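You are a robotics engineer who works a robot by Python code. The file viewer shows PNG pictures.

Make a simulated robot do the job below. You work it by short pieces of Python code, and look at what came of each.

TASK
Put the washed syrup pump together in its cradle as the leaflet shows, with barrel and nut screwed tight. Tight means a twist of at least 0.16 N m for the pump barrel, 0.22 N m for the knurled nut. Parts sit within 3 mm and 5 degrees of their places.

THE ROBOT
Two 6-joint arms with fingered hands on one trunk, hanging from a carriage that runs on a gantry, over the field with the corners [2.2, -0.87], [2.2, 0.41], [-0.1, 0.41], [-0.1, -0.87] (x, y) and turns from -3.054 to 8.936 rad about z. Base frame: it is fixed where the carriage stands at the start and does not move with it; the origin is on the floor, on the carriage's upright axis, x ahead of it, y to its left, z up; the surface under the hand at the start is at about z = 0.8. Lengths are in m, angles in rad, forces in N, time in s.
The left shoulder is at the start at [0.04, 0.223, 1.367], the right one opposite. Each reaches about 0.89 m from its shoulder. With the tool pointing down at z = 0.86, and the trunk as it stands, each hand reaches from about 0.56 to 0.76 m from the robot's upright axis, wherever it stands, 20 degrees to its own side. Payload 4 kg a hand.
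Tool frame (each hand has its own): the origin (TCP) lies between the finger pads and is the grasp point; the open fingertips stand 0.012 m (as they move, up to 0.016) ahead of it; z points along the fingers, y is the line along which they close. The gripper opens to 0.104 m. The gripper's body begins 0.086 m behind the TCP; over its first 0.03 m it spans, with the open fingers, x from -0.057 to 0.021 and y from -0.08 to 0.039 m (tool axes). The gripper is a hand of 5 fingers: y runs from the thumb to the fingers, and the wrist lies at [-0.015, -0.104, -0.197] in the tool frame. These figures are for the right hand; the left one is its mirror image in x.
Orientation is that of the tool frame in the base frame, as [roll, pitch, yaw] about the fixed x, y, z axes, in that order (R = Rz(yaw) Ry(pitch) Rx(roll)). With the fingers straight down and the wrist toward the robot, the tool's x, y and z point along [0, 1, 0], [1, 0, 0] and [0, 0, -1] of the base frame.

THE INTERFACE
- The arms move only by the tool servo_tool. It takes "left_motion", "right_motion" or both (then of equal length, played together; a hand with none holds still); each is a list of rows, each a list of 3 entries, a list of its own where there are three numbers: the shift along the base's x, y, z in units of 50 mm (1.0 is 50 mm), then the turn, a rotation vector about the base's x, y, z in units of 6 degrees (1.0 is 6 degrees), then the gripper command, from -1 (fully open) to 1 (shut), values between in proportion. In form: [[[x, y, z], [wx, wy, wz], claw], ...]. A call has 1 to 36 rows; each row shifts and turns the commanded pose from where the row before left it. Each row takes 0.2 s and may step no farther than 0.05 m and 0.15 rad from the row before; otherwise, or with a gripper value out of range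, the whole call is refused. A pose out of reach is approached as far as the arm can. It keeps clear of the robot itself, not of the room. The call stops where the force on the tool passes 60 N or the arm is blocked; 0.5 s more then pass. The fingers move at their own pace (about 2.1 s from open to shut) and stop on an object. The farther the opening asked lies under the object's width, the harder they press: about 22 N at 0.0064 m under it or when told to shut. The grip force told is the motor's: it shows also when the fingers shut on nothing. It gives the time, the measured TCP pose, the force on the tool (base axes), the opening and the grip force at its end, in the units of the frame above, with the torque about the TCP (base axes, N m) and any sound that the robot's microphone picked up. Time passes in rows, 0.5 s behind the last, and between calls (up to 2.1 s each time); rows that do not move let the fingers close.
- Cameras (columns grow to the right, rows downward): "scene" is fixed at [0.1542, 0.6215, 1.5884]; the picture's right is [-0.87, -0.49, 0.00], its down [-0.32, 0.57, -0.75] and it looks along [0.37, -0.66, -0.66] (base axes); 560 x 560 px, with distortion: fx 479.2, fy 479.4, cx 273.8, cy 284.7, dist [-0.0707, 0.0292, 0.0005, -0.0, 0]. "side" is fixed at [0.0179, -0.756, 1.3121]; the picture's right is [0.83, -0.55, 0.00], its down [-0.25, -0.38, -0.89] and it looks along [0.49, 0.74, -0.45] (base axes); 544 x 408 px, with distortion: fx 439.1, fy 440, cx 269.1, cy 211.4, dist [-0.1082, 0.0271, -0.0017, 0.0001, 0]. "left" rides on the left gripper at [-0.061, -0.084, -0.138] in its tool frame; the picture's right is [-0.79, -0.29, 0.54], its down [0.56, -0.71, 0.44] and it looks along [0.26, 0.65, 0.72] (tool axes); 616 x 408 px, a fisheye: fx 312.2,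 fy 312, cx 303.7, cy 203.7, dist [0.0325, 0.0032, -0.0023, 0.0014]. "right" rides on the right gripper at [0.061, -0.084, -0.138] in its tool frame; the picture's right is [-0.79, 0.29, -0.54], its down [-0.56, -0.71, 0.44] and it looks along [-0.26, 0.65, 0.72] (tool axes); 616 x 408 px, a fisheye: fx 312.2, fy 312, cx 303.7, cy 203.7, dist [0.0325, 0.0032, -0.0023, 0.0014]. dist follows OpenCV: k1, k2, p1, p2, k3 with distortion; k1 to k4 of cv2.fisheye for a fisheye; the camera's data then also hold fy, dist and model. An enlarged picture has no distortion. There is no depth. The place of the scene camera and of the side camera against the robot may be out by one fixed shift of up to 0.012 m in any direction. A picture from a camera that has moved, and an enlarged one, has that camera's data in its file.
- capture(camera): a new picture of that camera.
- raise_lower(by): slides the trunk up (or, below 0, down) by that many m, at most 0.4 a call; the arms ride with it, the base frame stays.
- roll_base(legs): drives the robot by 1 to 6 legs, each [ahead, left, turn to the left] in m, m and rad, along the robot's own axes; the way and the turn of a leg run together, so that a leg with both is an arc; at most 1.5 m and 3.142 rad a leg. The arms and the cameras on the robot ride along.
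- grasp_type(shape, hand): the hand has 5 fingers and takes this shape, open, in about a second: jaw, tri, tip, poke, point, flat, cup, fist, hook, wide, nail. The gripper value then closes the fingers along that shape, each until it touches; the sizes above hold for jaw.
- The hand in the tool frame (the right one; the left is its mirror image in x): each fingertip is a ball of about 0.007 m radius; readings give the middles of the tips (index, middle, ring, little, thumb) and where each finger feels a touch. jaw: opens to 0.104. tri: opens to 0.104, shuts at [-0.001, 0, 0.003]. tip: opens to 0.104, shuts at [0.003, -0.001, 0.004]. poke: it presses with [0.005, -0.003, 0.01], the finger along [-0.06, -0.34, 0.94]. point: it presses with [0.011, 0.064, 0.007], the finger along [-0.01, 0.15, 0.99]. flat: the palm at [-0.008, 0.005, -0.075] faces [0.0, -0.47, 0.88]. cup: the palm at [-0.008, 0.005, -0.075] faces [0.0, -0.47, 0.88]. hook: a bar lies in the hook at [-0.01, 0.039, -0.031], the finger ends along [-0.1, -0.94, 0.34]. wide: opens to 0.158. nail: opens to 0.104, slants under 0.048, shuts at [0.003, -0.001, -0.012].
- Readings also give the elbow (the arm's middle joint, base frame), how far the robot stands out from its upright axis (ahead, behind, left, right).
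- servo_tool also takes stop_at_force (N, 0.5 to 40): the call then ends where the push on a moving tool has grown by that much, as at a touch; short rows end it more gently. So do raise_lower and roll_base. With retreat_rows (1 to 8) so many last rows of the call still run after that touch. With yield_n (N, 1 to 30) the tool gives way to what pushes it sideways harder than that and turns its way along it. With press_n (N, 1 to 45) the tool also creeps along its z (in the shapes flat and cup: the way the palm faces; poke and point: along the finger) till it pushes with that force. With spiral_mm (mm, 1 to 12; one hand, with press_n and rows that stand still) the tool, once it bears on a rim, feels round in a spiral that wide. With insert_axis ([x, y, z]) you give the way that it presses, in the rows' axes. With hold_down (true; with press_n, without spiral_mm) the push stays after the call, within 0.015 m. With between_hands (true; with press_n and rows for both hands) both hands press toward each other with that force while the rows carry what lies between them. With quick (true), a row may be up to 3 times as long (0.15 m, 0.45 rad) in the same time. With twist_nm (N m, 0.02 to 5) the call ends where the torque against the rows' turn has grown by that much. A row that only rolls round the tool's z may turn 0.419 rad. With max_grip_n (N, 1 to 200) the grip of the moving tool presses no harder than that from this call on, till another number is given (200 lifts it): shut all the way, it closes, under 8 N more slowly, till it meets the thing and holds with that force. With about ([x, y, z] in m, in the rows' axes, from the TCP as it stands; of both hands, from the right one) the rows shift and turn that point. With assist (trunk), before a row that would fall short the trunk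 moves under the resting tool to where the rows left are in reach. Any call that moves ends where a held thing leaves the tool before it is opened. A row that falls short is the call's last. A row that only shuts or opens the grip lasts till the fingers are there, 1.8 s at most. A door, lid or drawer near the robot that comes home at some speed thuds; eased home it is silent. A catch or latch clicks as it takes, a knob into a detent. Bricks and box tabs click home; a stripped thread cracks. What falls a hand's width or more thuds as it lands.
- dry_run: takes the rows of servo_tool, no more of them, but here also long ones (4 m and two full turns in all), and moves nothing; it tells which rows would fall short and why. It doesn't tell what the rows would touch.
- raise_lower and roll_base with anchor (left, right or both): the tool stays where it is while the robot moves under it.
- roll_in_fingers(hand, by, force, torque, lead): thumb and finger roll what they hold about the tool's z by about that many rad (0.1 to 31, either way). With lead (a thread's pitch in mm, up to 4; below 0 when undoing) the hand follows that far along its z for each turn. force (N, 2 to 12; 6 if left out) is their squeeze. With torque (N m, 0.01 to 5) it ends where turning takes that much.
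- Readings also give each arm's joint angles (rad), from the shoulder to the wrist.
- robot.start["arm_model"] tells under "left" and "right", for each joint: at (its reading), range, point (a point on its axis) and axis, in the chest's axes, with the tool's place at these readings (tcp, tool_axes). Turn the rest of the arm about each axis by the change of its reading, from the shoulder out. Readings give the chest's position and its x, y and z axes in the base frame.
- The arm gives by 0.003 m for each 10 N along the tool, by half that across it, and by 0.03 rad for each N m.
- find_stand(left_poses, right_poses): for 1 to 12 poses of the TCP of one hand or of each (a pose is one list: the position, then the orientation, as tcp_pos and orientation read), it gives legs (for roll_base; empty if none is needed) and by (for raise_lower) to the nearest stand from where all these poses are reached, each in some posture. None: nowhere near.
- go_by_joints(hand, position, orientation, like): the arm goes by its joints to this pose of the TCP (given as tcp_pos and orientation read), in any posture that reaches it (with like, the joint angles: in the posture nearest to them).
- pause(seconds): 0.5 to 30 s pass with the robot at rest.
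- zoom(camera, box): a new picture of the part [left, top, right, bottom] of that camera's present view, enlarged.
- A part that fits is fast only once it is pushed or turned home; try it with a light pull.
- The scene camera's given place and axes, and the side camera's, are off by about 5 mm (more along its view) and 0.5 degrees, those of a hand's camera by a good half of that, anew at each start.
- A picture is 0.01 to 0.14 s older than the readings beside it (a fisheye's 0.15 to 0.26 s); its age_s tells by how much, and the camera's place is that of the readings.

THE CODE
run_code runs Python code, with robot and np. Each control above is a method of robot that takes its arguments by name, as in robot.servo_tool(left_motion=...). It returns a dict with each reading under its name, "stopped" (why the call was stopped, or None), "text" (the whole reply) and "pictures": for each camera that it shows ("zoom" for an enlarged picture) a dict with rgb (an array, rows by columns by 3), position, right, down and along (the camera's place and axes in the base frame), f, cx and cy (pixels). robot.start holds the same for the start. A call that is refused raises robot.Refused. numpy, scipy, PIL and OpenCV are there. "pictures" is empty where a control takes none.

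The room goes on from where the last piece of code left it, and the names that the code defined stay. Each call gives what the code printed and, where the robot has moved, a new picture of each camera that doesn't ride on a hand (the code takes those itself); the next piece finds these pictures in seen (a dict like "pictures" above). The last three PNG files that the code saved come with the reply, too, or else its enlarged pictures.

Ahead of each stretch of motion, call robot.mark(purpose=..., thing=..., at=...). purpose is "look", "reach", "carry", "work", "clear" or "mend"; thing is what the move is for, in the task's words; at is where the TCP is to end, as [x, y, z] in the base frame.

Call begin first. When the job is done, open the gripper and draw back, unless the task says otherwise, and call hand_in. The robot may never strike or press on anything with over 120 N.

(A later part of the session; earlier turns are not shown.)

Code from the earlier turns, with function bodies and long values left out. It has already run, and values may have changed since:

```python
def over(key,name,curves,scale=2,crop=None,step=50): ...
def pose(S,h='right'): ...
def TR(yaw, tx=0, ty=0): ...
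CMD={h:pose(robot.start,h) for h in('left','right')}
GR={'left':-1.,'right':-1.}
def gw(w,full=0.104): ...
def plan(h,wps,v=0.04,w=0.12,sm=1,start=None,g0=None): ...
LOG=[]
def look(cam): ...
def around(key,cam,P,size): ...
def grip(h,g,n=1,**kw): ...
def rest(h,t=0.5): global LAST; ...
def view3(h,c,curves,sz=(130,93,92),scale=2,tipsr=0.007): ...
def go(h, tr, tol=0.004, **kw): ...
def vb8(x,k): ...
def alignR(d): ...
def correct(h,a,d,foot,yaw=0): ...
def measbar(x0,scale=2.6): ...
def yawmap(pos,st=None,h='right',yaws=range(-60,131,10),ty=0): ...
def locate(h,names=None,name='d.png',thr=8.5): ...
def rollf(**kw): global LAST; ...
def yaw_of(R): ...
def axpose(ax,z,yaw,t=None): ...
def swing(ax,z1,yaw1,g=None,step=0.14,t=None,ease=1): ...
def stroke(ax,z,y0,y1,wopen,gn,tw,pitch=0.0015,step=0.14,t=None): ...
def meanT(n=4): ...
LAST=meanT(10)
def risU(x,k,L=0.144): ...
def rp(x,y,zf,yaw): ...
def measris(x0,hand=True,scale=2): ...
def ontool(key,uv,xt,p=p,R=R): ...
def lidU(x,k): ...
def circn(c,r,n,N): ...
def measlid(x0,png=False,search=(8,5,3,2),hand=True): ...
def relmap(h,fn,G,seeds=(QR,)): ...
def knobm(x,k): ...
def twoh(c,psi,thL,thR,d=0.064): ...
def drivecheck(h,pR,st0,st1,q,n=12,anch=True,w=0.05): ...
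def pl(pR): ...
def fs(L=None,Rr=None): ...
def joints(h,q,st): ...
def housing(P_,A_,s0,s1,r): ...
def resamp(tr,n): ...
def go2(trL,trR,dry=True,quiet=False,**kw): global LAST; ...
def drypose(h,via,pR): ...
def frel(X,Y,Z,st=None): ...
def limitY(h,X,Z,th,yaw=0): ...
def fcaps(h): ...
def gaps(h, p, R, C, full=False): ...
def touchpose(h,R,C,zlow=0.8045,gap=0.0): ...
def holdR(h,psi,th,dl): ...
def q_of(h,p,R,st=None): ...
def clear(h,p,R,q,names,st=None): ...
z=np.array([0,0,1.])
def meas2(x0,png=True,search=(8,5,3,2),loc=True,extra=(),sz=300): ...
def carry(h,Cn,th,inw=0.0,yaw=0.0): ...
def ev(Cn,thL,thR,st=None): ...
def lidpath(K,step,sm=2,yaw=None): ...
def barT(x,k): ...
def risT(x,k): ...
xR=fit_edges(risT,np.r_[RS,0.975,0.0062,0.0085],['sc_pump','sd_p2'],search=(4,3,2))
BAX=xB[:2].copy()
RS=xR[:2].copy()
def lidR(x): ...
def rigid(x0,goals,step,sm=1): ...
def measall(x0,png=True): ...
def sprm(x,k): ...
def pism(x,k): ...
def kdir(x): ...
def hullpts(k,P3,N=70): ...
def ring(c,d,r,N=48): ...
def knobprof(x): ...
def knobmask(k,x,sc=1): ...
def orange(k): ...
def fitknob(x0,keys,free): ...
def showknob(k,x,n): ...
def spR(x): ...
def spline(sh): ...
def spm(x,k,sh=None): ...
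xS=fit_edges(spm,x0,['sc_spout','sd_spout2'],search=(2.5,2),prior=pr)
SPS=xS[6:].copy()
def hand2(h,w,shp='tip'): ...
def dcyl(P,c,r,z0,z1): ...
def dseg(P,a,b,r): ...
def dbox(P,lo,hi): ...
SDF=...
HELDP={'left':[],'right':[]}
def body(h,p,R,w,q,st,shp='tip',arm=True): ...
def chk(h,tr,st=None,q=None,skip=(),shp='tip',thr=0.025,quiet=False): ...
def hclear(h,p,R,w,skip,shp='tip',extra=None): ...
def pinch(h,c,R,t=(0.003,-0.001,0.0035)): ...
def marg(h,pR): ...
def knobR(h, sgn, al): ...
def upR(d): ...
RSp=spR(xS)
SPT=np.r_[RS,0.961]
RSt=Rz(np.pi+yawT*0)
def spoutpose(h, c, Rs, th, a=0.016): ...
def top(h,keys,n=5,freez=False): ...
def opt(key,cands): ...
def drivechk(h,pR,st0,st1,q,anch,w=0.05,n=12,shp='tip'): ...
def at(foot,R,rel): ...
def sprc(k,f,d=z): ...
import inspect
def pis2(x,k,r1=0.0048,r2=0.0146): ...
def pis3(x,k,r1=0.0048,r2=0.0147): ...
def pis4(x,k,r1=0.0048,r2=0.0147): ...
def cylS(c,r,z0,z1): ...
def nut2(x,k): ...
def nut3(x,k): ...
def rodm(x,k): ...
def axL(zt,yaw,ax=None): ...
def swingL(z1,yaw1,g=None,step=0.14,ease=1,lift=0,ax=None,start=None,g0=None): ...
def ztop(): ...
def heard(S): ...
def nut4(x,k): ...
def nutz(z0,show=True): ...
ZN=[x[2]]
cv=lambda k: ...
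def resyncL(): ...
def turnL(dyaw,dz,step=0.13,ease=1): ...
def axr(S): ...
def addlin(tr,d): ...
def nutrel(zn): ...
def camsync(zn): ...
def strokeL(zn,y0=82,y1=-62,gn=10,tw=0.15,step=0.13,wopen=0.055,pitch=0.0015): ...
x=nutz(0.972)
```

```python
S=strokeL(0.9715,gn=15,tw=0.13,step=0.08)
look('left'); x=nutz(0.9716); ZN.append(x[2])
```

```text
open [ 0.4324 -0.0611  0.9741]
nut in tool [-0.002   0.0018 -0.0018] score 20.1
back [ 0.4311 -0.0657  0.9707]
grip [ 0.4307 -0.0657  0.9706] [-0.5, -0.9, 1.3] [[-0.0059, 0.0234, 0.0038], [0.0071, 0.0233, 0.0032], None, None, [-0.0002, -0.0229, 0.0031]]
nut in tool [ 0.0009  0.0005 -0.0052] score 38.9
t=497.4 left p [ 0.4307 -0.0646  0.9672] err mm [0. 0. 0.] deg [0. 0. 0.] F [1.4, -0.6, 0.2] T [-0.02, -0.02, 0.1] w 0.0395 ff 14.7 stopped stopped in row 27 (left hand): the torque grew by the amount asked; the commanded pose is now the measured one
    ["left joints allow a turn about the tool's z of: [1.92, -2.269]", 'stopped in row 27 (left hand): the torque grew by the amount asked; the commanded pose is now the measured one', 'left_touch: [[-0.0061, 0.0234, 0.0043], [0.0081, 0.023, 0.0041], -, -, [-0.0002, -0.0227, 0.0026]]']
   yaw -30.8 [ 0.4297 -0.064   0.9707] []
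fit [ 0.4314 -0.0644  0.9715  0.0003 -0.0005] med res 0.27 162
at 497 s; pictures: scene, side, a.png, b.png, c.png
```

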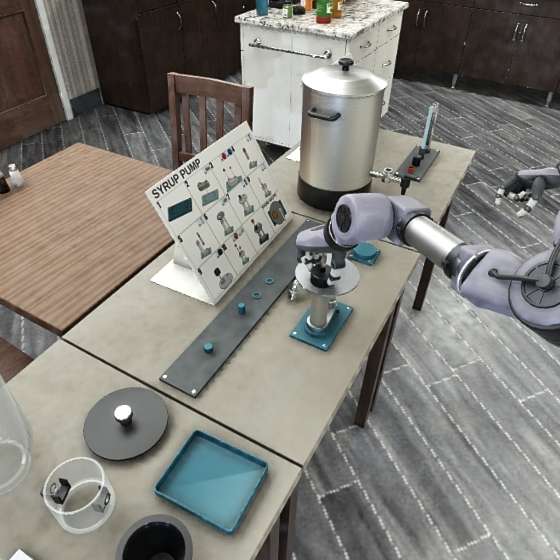

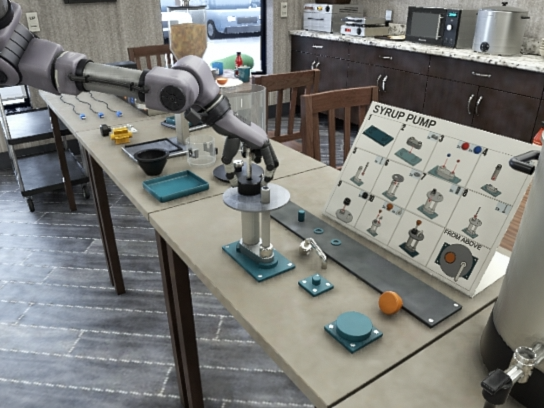

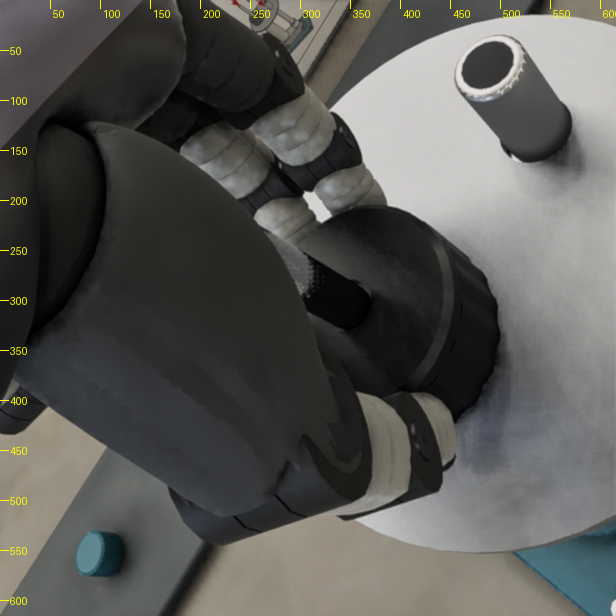

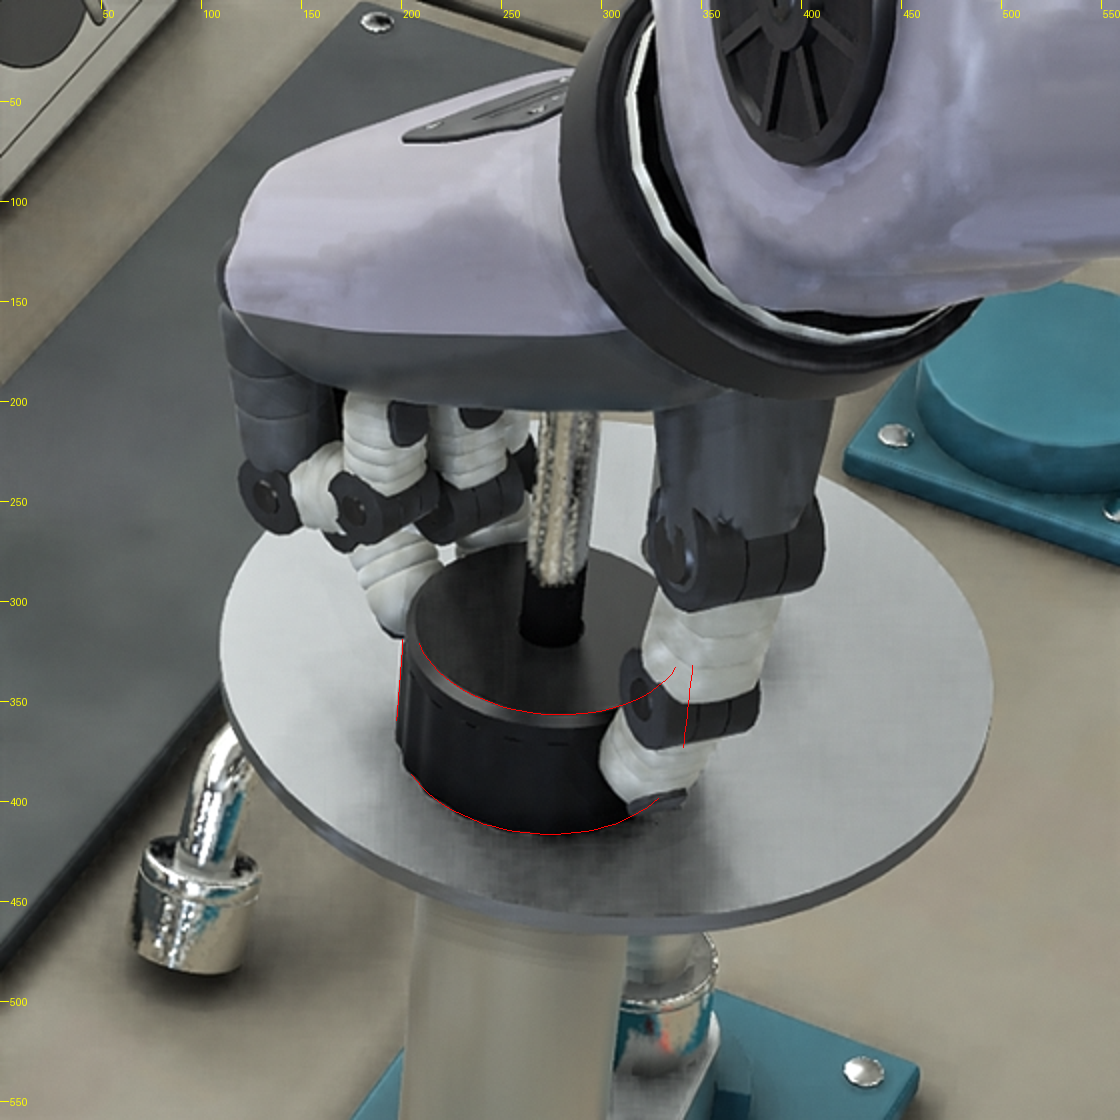

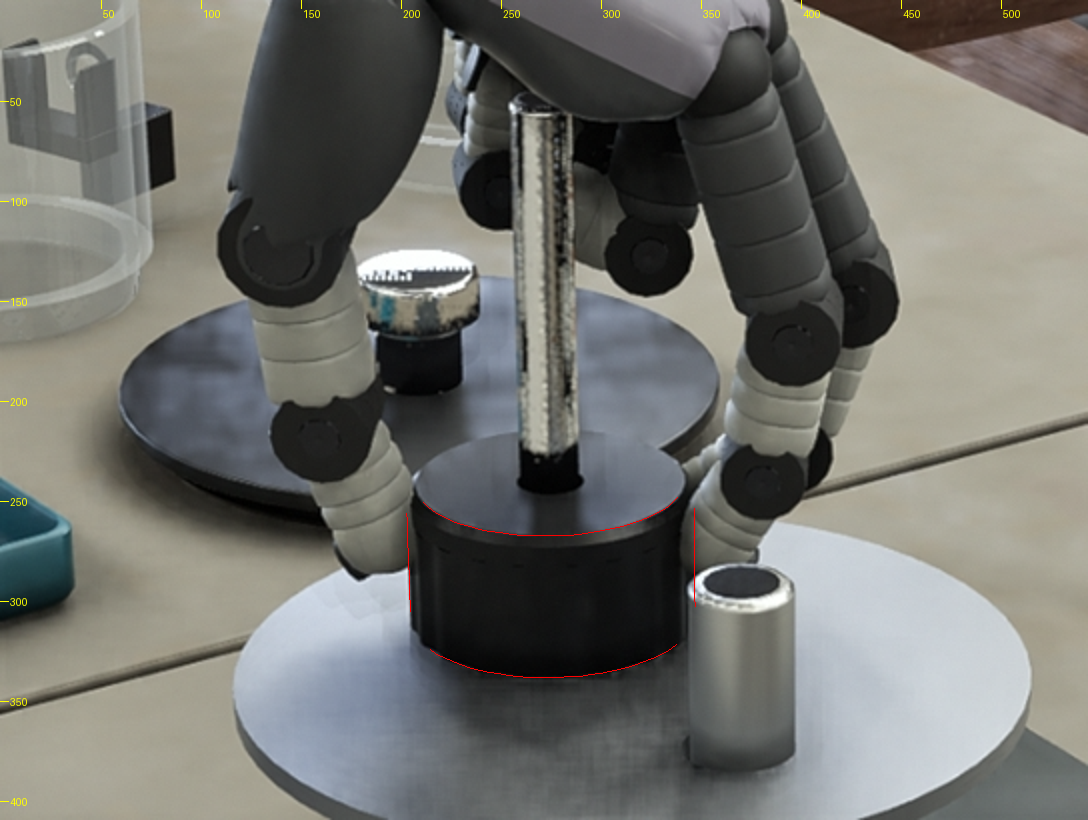

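```python
def meanTL(n=4):
    global LAST
    T=[]
    for i in range(n):
        S=robot.pause(seconds=0.5); T.append(S['left_torque']); LAST=S; LOG.append(S)
    print('torques',[t[2] for t in T],'mean',np.mean(T,0).round(3),S['left_mean force'],S['left_finger_force']); return np.mean(T,0)[2]
rel=camsync(0.9715)
S=go('left',turnL(-26,0,step=0.018,ease=0),twist_nm=0.17,max_grip_n=17)
print('   yaw',round(yaw_of(pose(S,'left')[1]),1),axr(S),heard(S))
meanTL(3)
look('left'); x=nutz(0.9715)
```

```text
nut in tool [ 0.0004  0.0003 -0.0053] score 16.9
t=504.7 left p [ 0.4309 -0.0647  0.9671] err mm [0. 0. 0.] deg [0. 0. 0.] F [1.2, 0.0, 0.7] T [-0.01, 0.01, 0.22] w 0.0389 ff 17.5 stopped stopped in row 20 (left hand): the torque grew by the amount asked; the commanded pose is now the measured one
    ["left joints allow a turn about the tool's z of: [1.571, -2.618]", 'stopped in row 20 (left hand): the torque grew by the amount asked; the commanded pose is now the measured one', 'left_touch: [[-0.0068, 0.0237, 0.0039], [0.0088, 0.0236, 0.0037], -, -, [0.0001, -0.0225, 0.0029]]']
   yaw -49.2 [ 0.4301 -0.0638  0.9706] []
torques [0.25, 0.23, 0.21] mean [0.01 0.   0.23] [-0.46, 0.12, 0.71] 16.2
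fit [ 0.4317 -0.0644  0.9715  0.0011  0.0017] med res 0.26 163
at 506 s; pictures: scene, side, a.png, b.png, c.png
```

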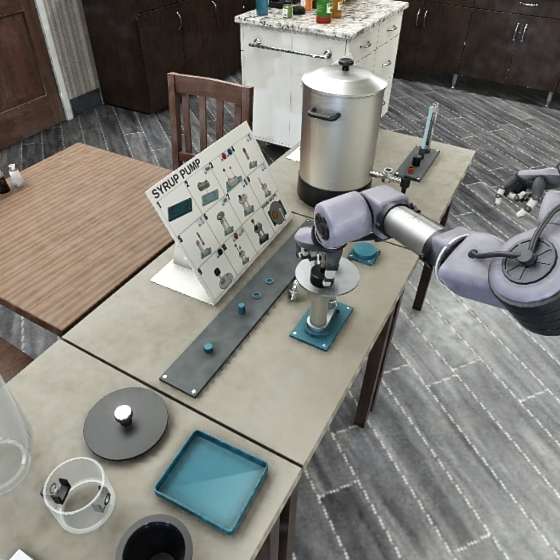

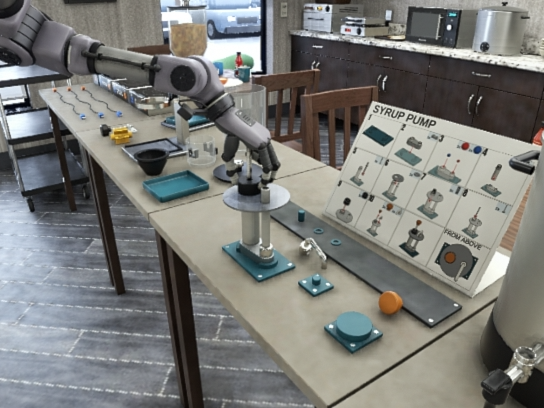

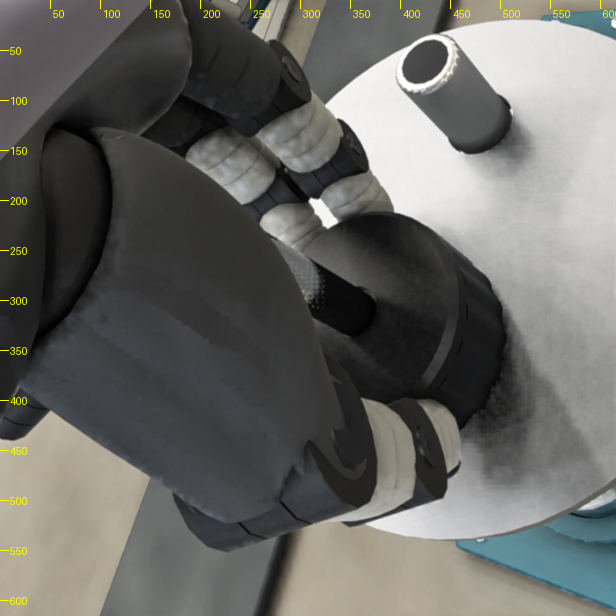

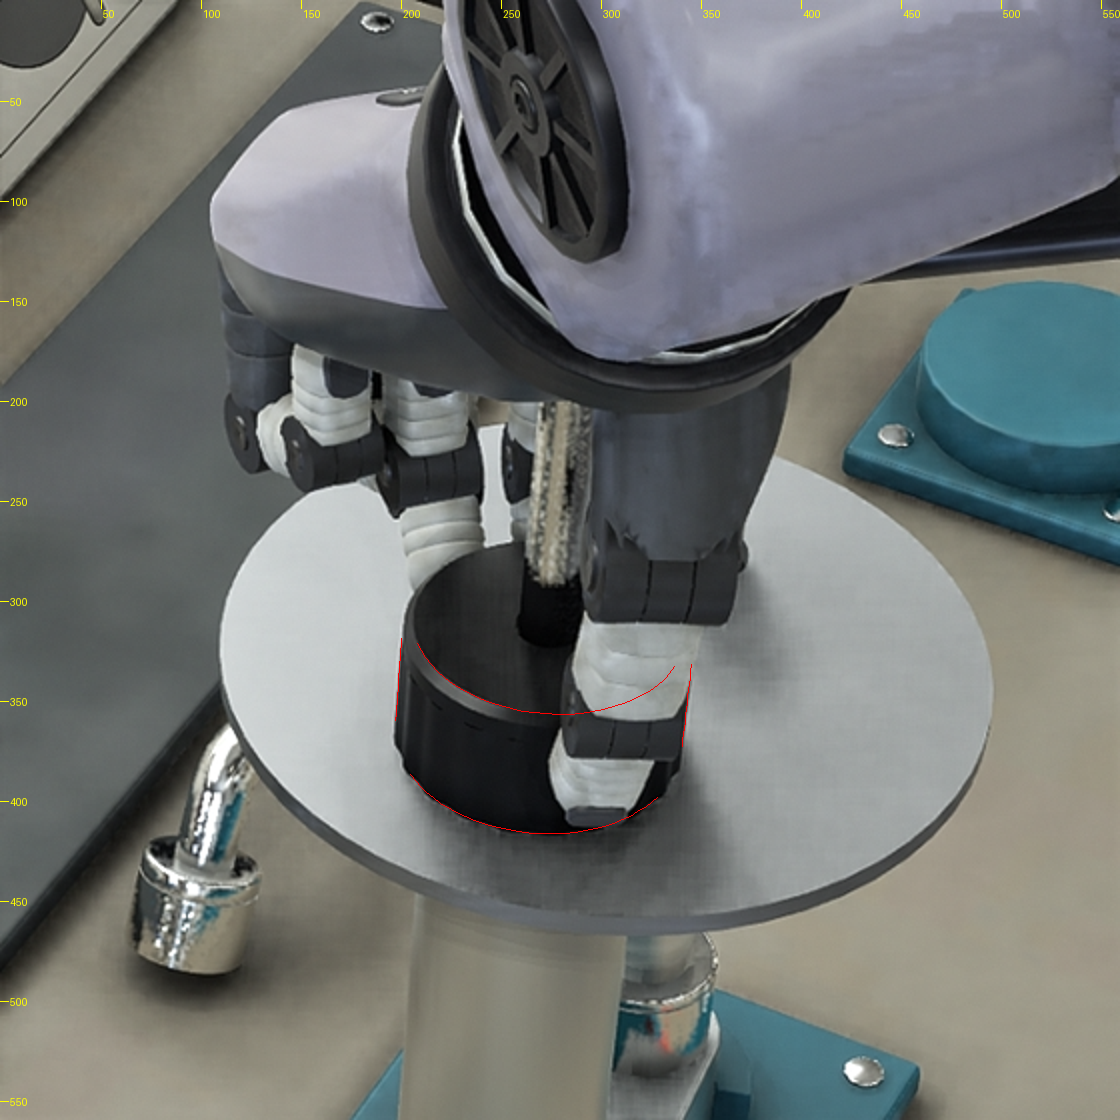

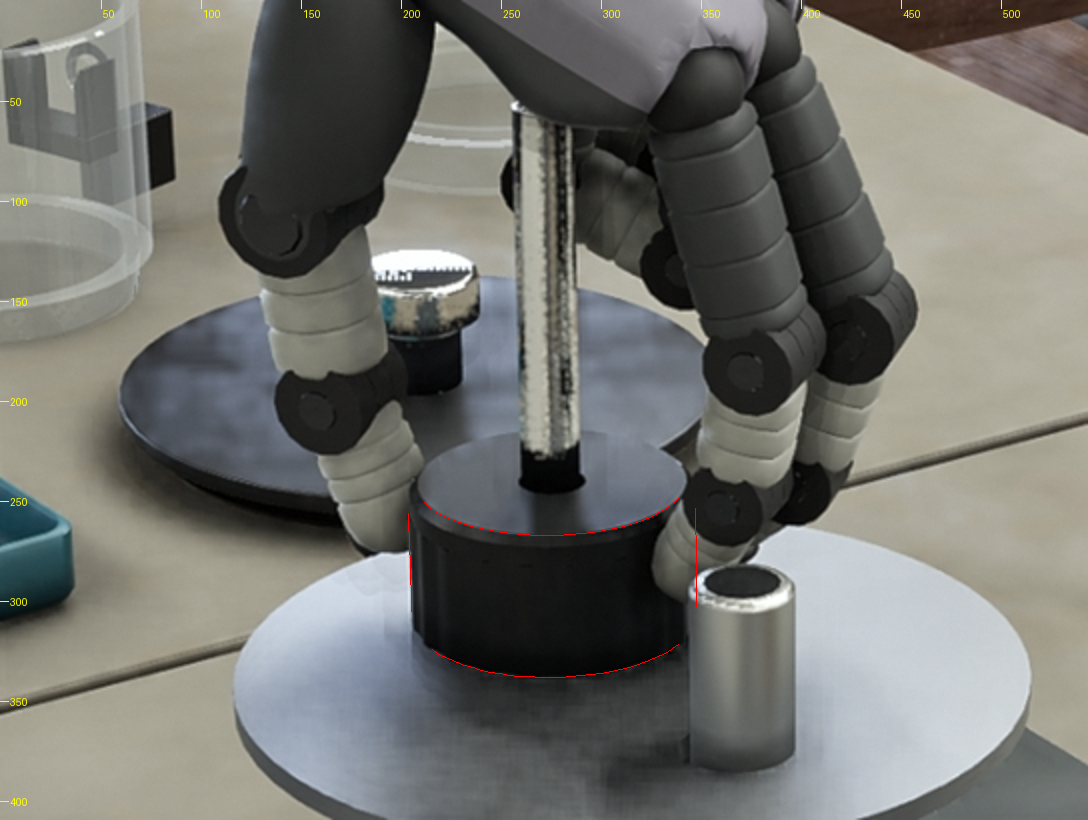

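```python
rel=camsync(0.9715)
S=go('left',turnL(-11,0,step=0.018,ease=0),twist_nm=0.13)
print('   yaw',round(yaw_of(pose(S,'left')[1]),1),axr(S),heard(S))
meanTL(4)
look('left'); x=nutz(0.9715)
```

```text
nut in tool [ 0.0012 -0.0001 -0.0064] score 15.5
t=510.3 left p [ 0.4307 -0.0647  0.9671] err mm [0. 0. 0.] deg [0. 0. 0.] F [-0.6, -1.0, 1.5] T [0.02, 0.03, 0.3] w 0.039 ff 17.4 stopped stopped in row 8 (left hand): the torque grew by the amount asked; the commanded pose is now the measured one
    ["left joints allow a turn about the tool's z of: [1.571, -2.618]", 'stopped in row 8 (left hand): the torque grew by the amount asked; the commanded pose is now the measured one', 'left_touch: [[-0.0061, 0.0233, 0.0044], [0.0096, 0.0224, 0.0038], -, -, [0.0013, -0.0226, 0.0034]]']
   yaw -55.1 [ 0.43   -0.0637  0.9706] []
torques [0.33, 0.3, 0.26, 0.27] mean [0.028 0.022 0.29 ] [0.12, -1.33, -0.27] 17.3
fit [ 0.4316 -0.0643  0.9715  0.0003  0.0003] med res 0.26 164
at 512 s; pictures: scene, side, a.png, b.png, c.png
```

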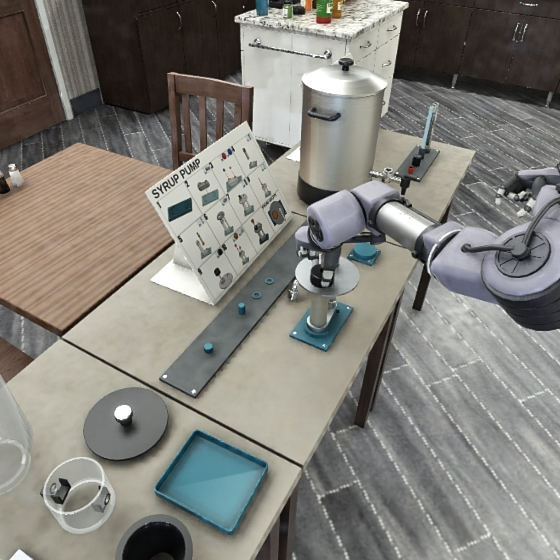

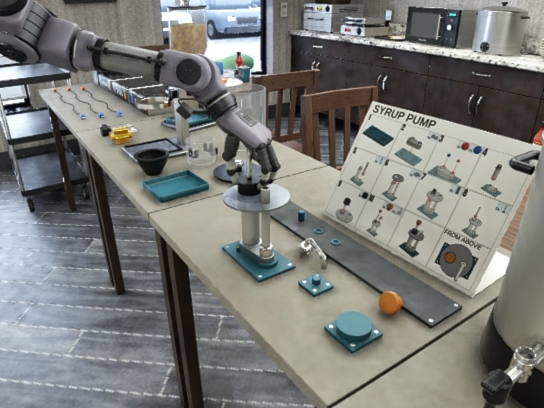

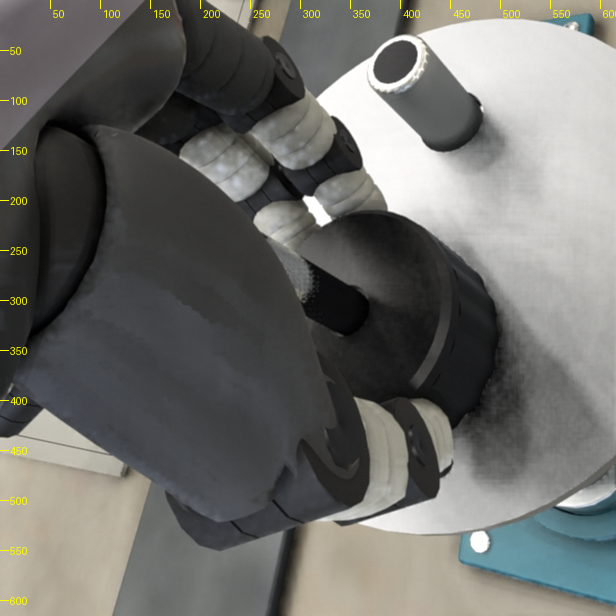

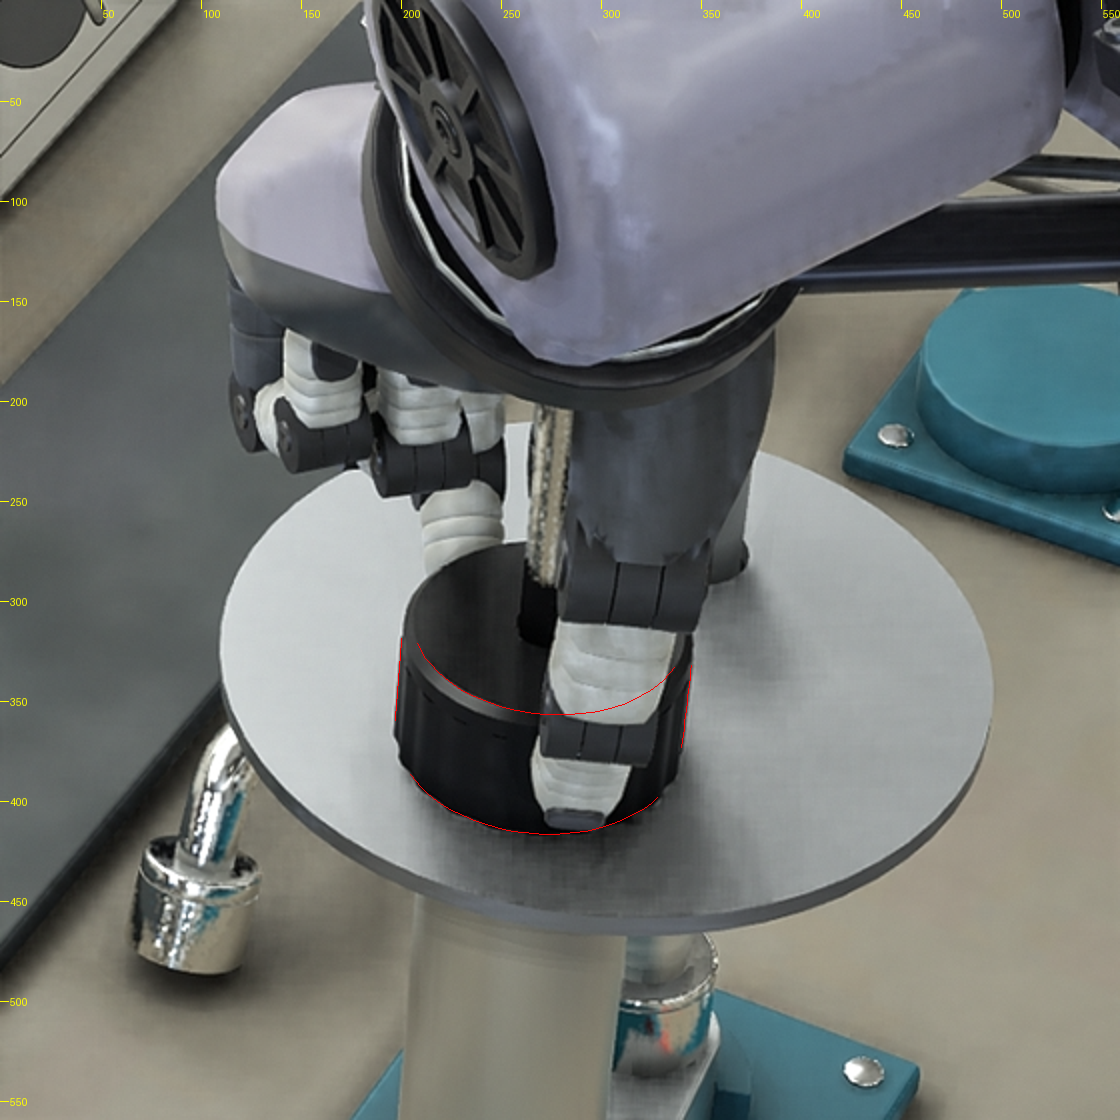

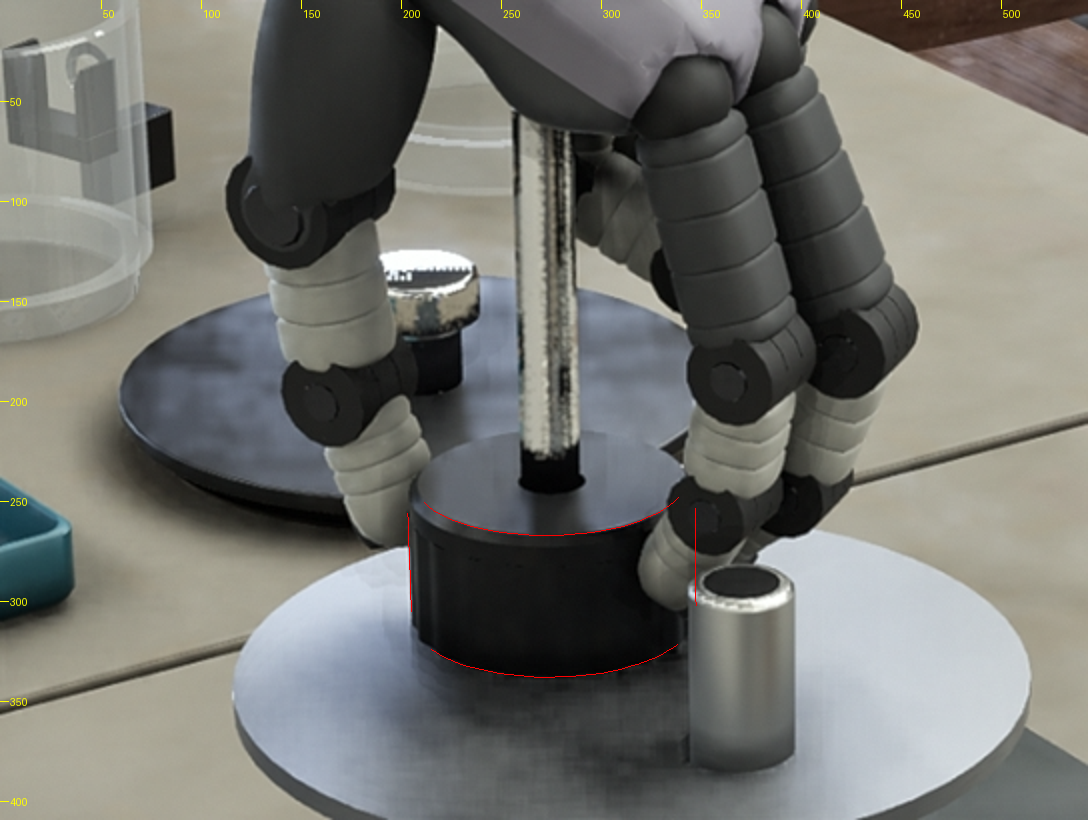

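```python
print(xS,SPS,RSp,RSt,SPT)
look('scene');look('side')
around('sc','scene',xS[:3]+[0,-0.025,0.02],70); around('sd','side',xS[:3]+[0,-0.025,0.02],70)
for k,n in zip(['sc','sd'],'bc'): over(k,n+'.png',[(c,(255,0,0)) for c in spm(xS,k)],scale=2)
```

```text
[ 0.527  -0.1259  0.8045 -1.596   0.3828 -0.0058  0.0118  0.0185  0.0056  0.0423  0.0577  0.0424  0.0665  0.0218  0.0105  0.0124] [0.0118 0.0185 0.0056 0.0423 0.0577 0.0424 0.0665 0.0218 0.0105 0.0124] [[-0.0234  0.9997 -0.0036]
 [-0.9273 -0.0231 -0.3736]
 [-0.3736 -0.0054  0.9276]] [[-1. -0.  0.]
 [ 0. -1.  0.]
 [ 0.  0.  1.]] [ 0.4304 -0.1248  0.961 ]
at 512 s; pictures: b.png, c.png
```

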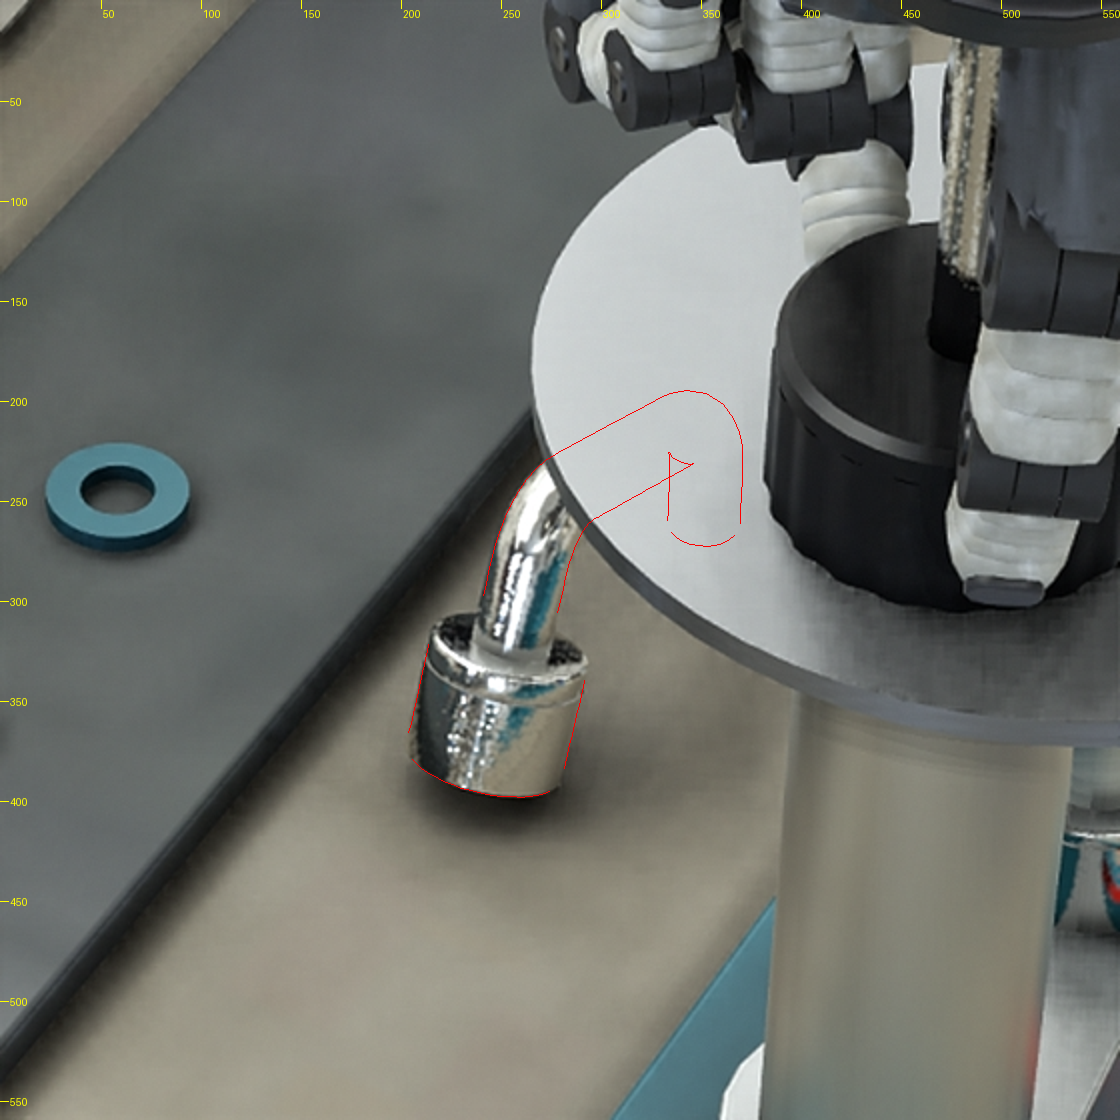

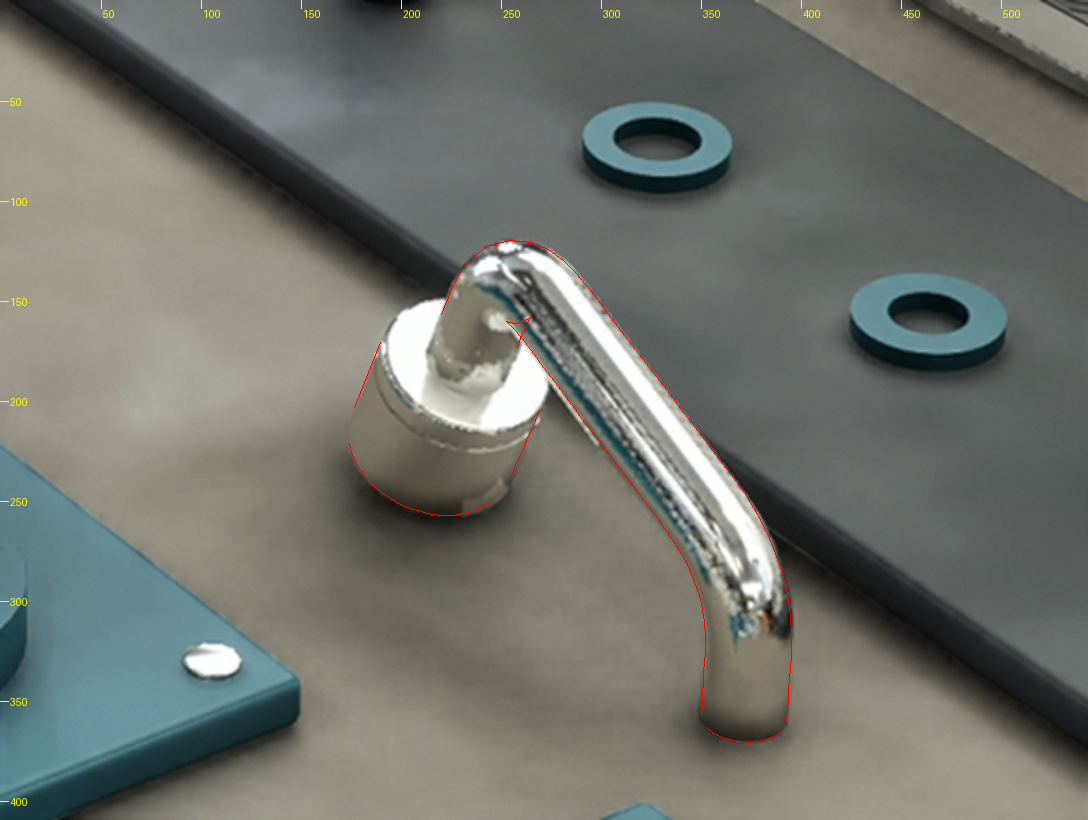

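```python
HELDP['left']=[]
SDF['nutT']=cylS(BAX,0.0245,0.946,0.9717); SDF['rod']=cylS(BAX,0.006,0.95,1.039)
around('r1','scene',np.r_[RS,0.97],93); around('r2','side',np.r_[RS,0.97],92)
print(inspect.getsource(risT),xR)
p,R=CMD['left']
for th in (-5,0,5,10,15):
  for a in (0.015,):
    pk=spoutpose('left',xS[:3],RSp,th,a); pl=spoutpose('left',SPT,RSt,th,a)
    zt=pk[1][:,2]
    tr=plan('left',[(p+z*0.02,R,None,0.015),(p+z*0.035+R[:,0]*0.05,R,gw(0.05)),(pk[0]+np.array([0.01,0.0,0.15]),TR(-10,0,10),gw(0.035)),(pk[0]+z*0.05,pk[1],gw(0.032)),(pk[0],pk[1],gw(0.028))],g0=gw(0.056),sm=2)
    print(th,a,'reach',end=' '); q=chk('left',tr,shp='tri',thr=0.02)
    tr=plan('left',[(pk[0]+z*0.04,pk[1],None),(pk[0]+np.array([0.0,-0.02,0.17]),TR(-40,0,10),None),(pl[0]+np.array([0.03,-0.03,0.04]),pl[1],None),(pl[0]+z*0.025,pl[1],None),(pl[0],pl[1],None)],start=pk,g0=gw(0.008),sm=2)
    print('      carry',end=' '); q=chk('left',tr,shp='tri',thr=0.02,q=q,skip=('spout',))
    print('      open at place',hclear('left',pl[0],pl[1],0.024,('spout',),'tri'))
```

```text
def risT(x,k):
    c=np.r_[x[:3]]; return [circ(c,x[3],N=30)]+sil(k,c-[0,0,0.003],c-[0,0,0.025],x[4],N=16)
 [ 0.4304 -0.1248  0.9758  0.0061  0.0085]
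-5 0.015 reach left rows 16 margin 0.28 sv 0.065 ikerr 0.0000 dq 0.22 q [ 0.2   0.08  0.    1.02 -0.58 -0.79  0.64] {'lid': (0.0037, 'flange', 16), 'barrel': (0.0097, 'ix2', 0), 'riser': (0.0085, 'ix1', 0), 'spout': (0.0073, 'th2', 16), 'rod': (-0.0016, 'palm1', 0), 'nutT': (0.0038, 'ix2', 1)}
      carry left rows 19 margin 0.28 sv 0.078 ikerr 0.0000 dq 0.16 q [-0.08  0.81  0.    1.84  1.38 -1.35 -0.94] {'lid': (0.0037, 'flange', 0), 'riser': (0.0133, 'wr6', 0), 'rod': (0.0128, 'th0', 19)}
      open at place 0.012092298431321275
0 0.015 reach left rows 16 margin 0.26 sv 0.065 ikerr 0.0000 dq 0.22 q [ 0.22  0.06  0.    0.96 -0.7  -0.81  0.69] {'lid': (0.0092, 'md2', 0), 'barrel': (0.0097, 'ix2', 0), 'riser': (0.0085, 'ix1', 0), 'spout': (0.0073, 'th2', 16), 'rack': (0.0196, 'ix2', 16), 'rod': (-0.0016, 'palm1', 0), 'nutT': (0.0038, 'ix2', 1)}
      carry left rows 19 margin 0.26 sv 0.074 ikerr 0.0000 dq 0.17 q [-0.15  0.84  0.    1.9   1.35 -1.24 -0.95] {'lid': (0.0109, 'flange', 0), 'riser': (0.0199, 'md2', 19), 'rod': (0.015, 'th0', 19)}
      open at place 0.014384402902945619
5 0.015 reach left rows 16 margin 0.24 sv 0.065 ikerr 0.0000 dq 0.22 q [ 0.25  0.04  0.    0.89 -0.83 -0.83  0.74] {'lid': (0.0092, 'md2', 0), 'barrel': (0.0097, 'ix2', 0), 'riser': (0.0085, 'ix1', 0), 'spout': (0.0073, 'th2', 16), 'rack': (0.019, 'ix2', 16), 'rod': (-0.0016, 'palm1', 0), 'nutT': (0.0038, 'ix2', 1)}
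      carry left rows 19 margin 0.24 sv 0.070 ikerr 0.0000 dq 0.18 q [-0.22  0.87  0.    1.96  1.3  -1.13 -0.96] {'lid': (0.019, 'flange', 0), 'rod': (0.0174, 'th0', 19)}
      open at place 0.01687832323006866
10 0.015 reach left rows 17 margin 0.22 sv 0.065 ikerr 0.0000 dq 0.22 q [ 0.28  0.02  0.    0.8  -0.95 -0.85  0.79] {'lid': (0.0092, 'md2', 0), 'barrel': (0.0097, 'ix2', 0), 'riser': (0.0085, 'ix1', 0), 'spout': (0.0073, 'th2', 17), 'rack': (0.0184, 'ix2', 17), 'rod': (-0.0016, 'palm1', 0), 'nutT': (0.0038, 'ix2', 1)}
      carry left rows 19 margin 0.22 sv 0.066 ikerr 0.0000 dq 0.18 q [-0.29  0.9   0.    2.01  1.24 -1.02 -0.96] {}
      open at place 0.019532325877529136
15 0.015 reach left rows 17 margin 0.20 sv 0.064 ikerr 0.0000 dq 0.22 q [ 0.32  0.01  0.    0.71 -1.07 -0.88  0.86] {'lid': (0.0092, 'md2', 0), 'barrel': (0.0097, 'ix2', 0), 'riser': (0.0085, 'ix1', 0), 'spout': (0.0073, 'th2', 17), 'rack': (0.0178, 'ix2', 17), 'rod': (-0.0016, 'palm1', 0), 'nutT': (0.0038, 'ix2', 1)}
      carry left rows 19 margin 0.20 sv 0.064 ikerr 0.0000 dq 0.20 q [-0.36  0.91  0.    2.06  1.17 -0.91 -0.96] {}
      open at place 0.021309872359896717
at 512 s; pictures: 1771_zoom.png, 1772_zoom.png
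```

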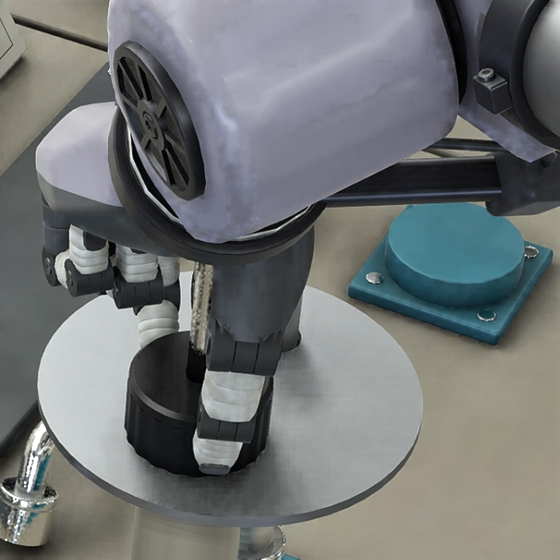

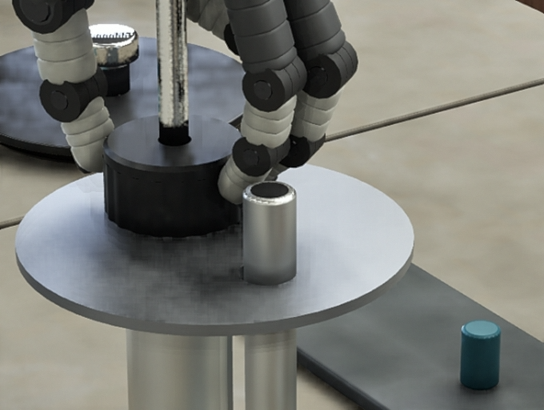

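```python
TH=3; AS=0.015
pk=spoutpose('left',xS[:3],RSp,TH,AS)
p,R=CMD['left']
robot.mark(purpose='clear',thing='knurled nut',at=[float(v) for v in p+z*0.035+R[:,0]*0.05])
S=grip('left',gw(0.058)); print(heard(S))
look('left'); x=nutz(0.9715)
camsync(0.9715); p,R=CMD['left']
tr=plan('left',[(p+z*0.022,R,None,0.012),(p+z*0.04+R[:,0]*0.05,R,gw(0.05),0.025),(pk[0]+np.array([0.012,0.0,0.15]),TR(-10,0,14),gw(0.04)),(pk[0]+z*0.06+np.array([0.002,0,0]),pk[1],gw(0.034),0.03),(pk[0]+z*0.024,pk[1],gw(0.032),0.015)],sm=2)
chk('left',tr,shp='tri')
robot.mark(purpose='reach',thing='spout',at=[float(v) for v in pk[0]])
S=go('left',tr)
rest('left'); look('left'); locate('left',name='e.png')
tips=view3('left',xS[:3]+[0,-0.03,0.025],lambda k:[(c,(255,0,0)) for c in spm(xS,k)],sz=(200,93,92))
```

```text
t=514.0 left p [ 0.4308 -0.0647  0.9671] err mm [0.1 0.  0. ] deg [ 0.01  0.08 -0.46] F [-0.2, -0.4, 0.8] T [0.01, -0.02, 0.01] w 0.058 ff 0.1 stopped None
    ["left joints allow a turn about the tool's z of: [1.571, -2.618]", 'left_mean force: [0.25, -0.37, 0.1]']
[]
fit [ 0.4316 -0.0644  0.9716  0.0003  0.    ] med res 0.26 171
nut in tool [ 0.0007  0.0001 -0.0061] score 23.2
left rows 19 margin 0.24 sv 0.061 ikerr 0.0000 dq 0.23 q [ 0.21  0.04  0.    1.04 -0.72 -0.89  0.63] {'lid': (0.0089, 'md2', 0), 'barrel': (0.011, 'th2', 1), 'riser': (0.0081, 'ix1', 0), 'spout': (0.0185, 'ix2', 19), 'rod': (-0.0016, 'palm1', 0), 'nutT': (0.0051, 'th2', 1)}
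t=518.3 left p [ 0.5262 -0.1584  0.8632] err mm [-1.2  0.5 -1.3] deg [-0.12  0.25 -0.3 ] F [0.7, 0.5, 1.1] T [0.03, -0.03, -0.01] w 0.0297 ff 0.0 stopped None
    ["left joints allow a turn about the tool's z of: [1.745, -1.047]"]
t=518.8 left p [ 0.5264 -0.1583  0.8635] err mm [-1.   0.6 -1. ] deg [-0.12  0.14 -0.29] F [-0.6, 0.3, 0.0] T [-0.02, 0.01, 0.02] w 0.0297 ff 0.1 stopped None
    ['left_mean force: [0.07, -0.36, -0.42]']
locate [ 0.5269 -0.1584  0.8636] -read [ 0.5 -0.1  0.1] -cmd [-0.6  0.5 -0.9] [('c_pm', 0.3), ('k_pp', 0.3), ('p_pp', 0.4), ('p_pm', 0.2), ('p_mp', 0.5), ('p_mm', 1.0), ('w2', 0.5)]
at 519 s; pictures: scene, side, a.png, b.png, c.png
```

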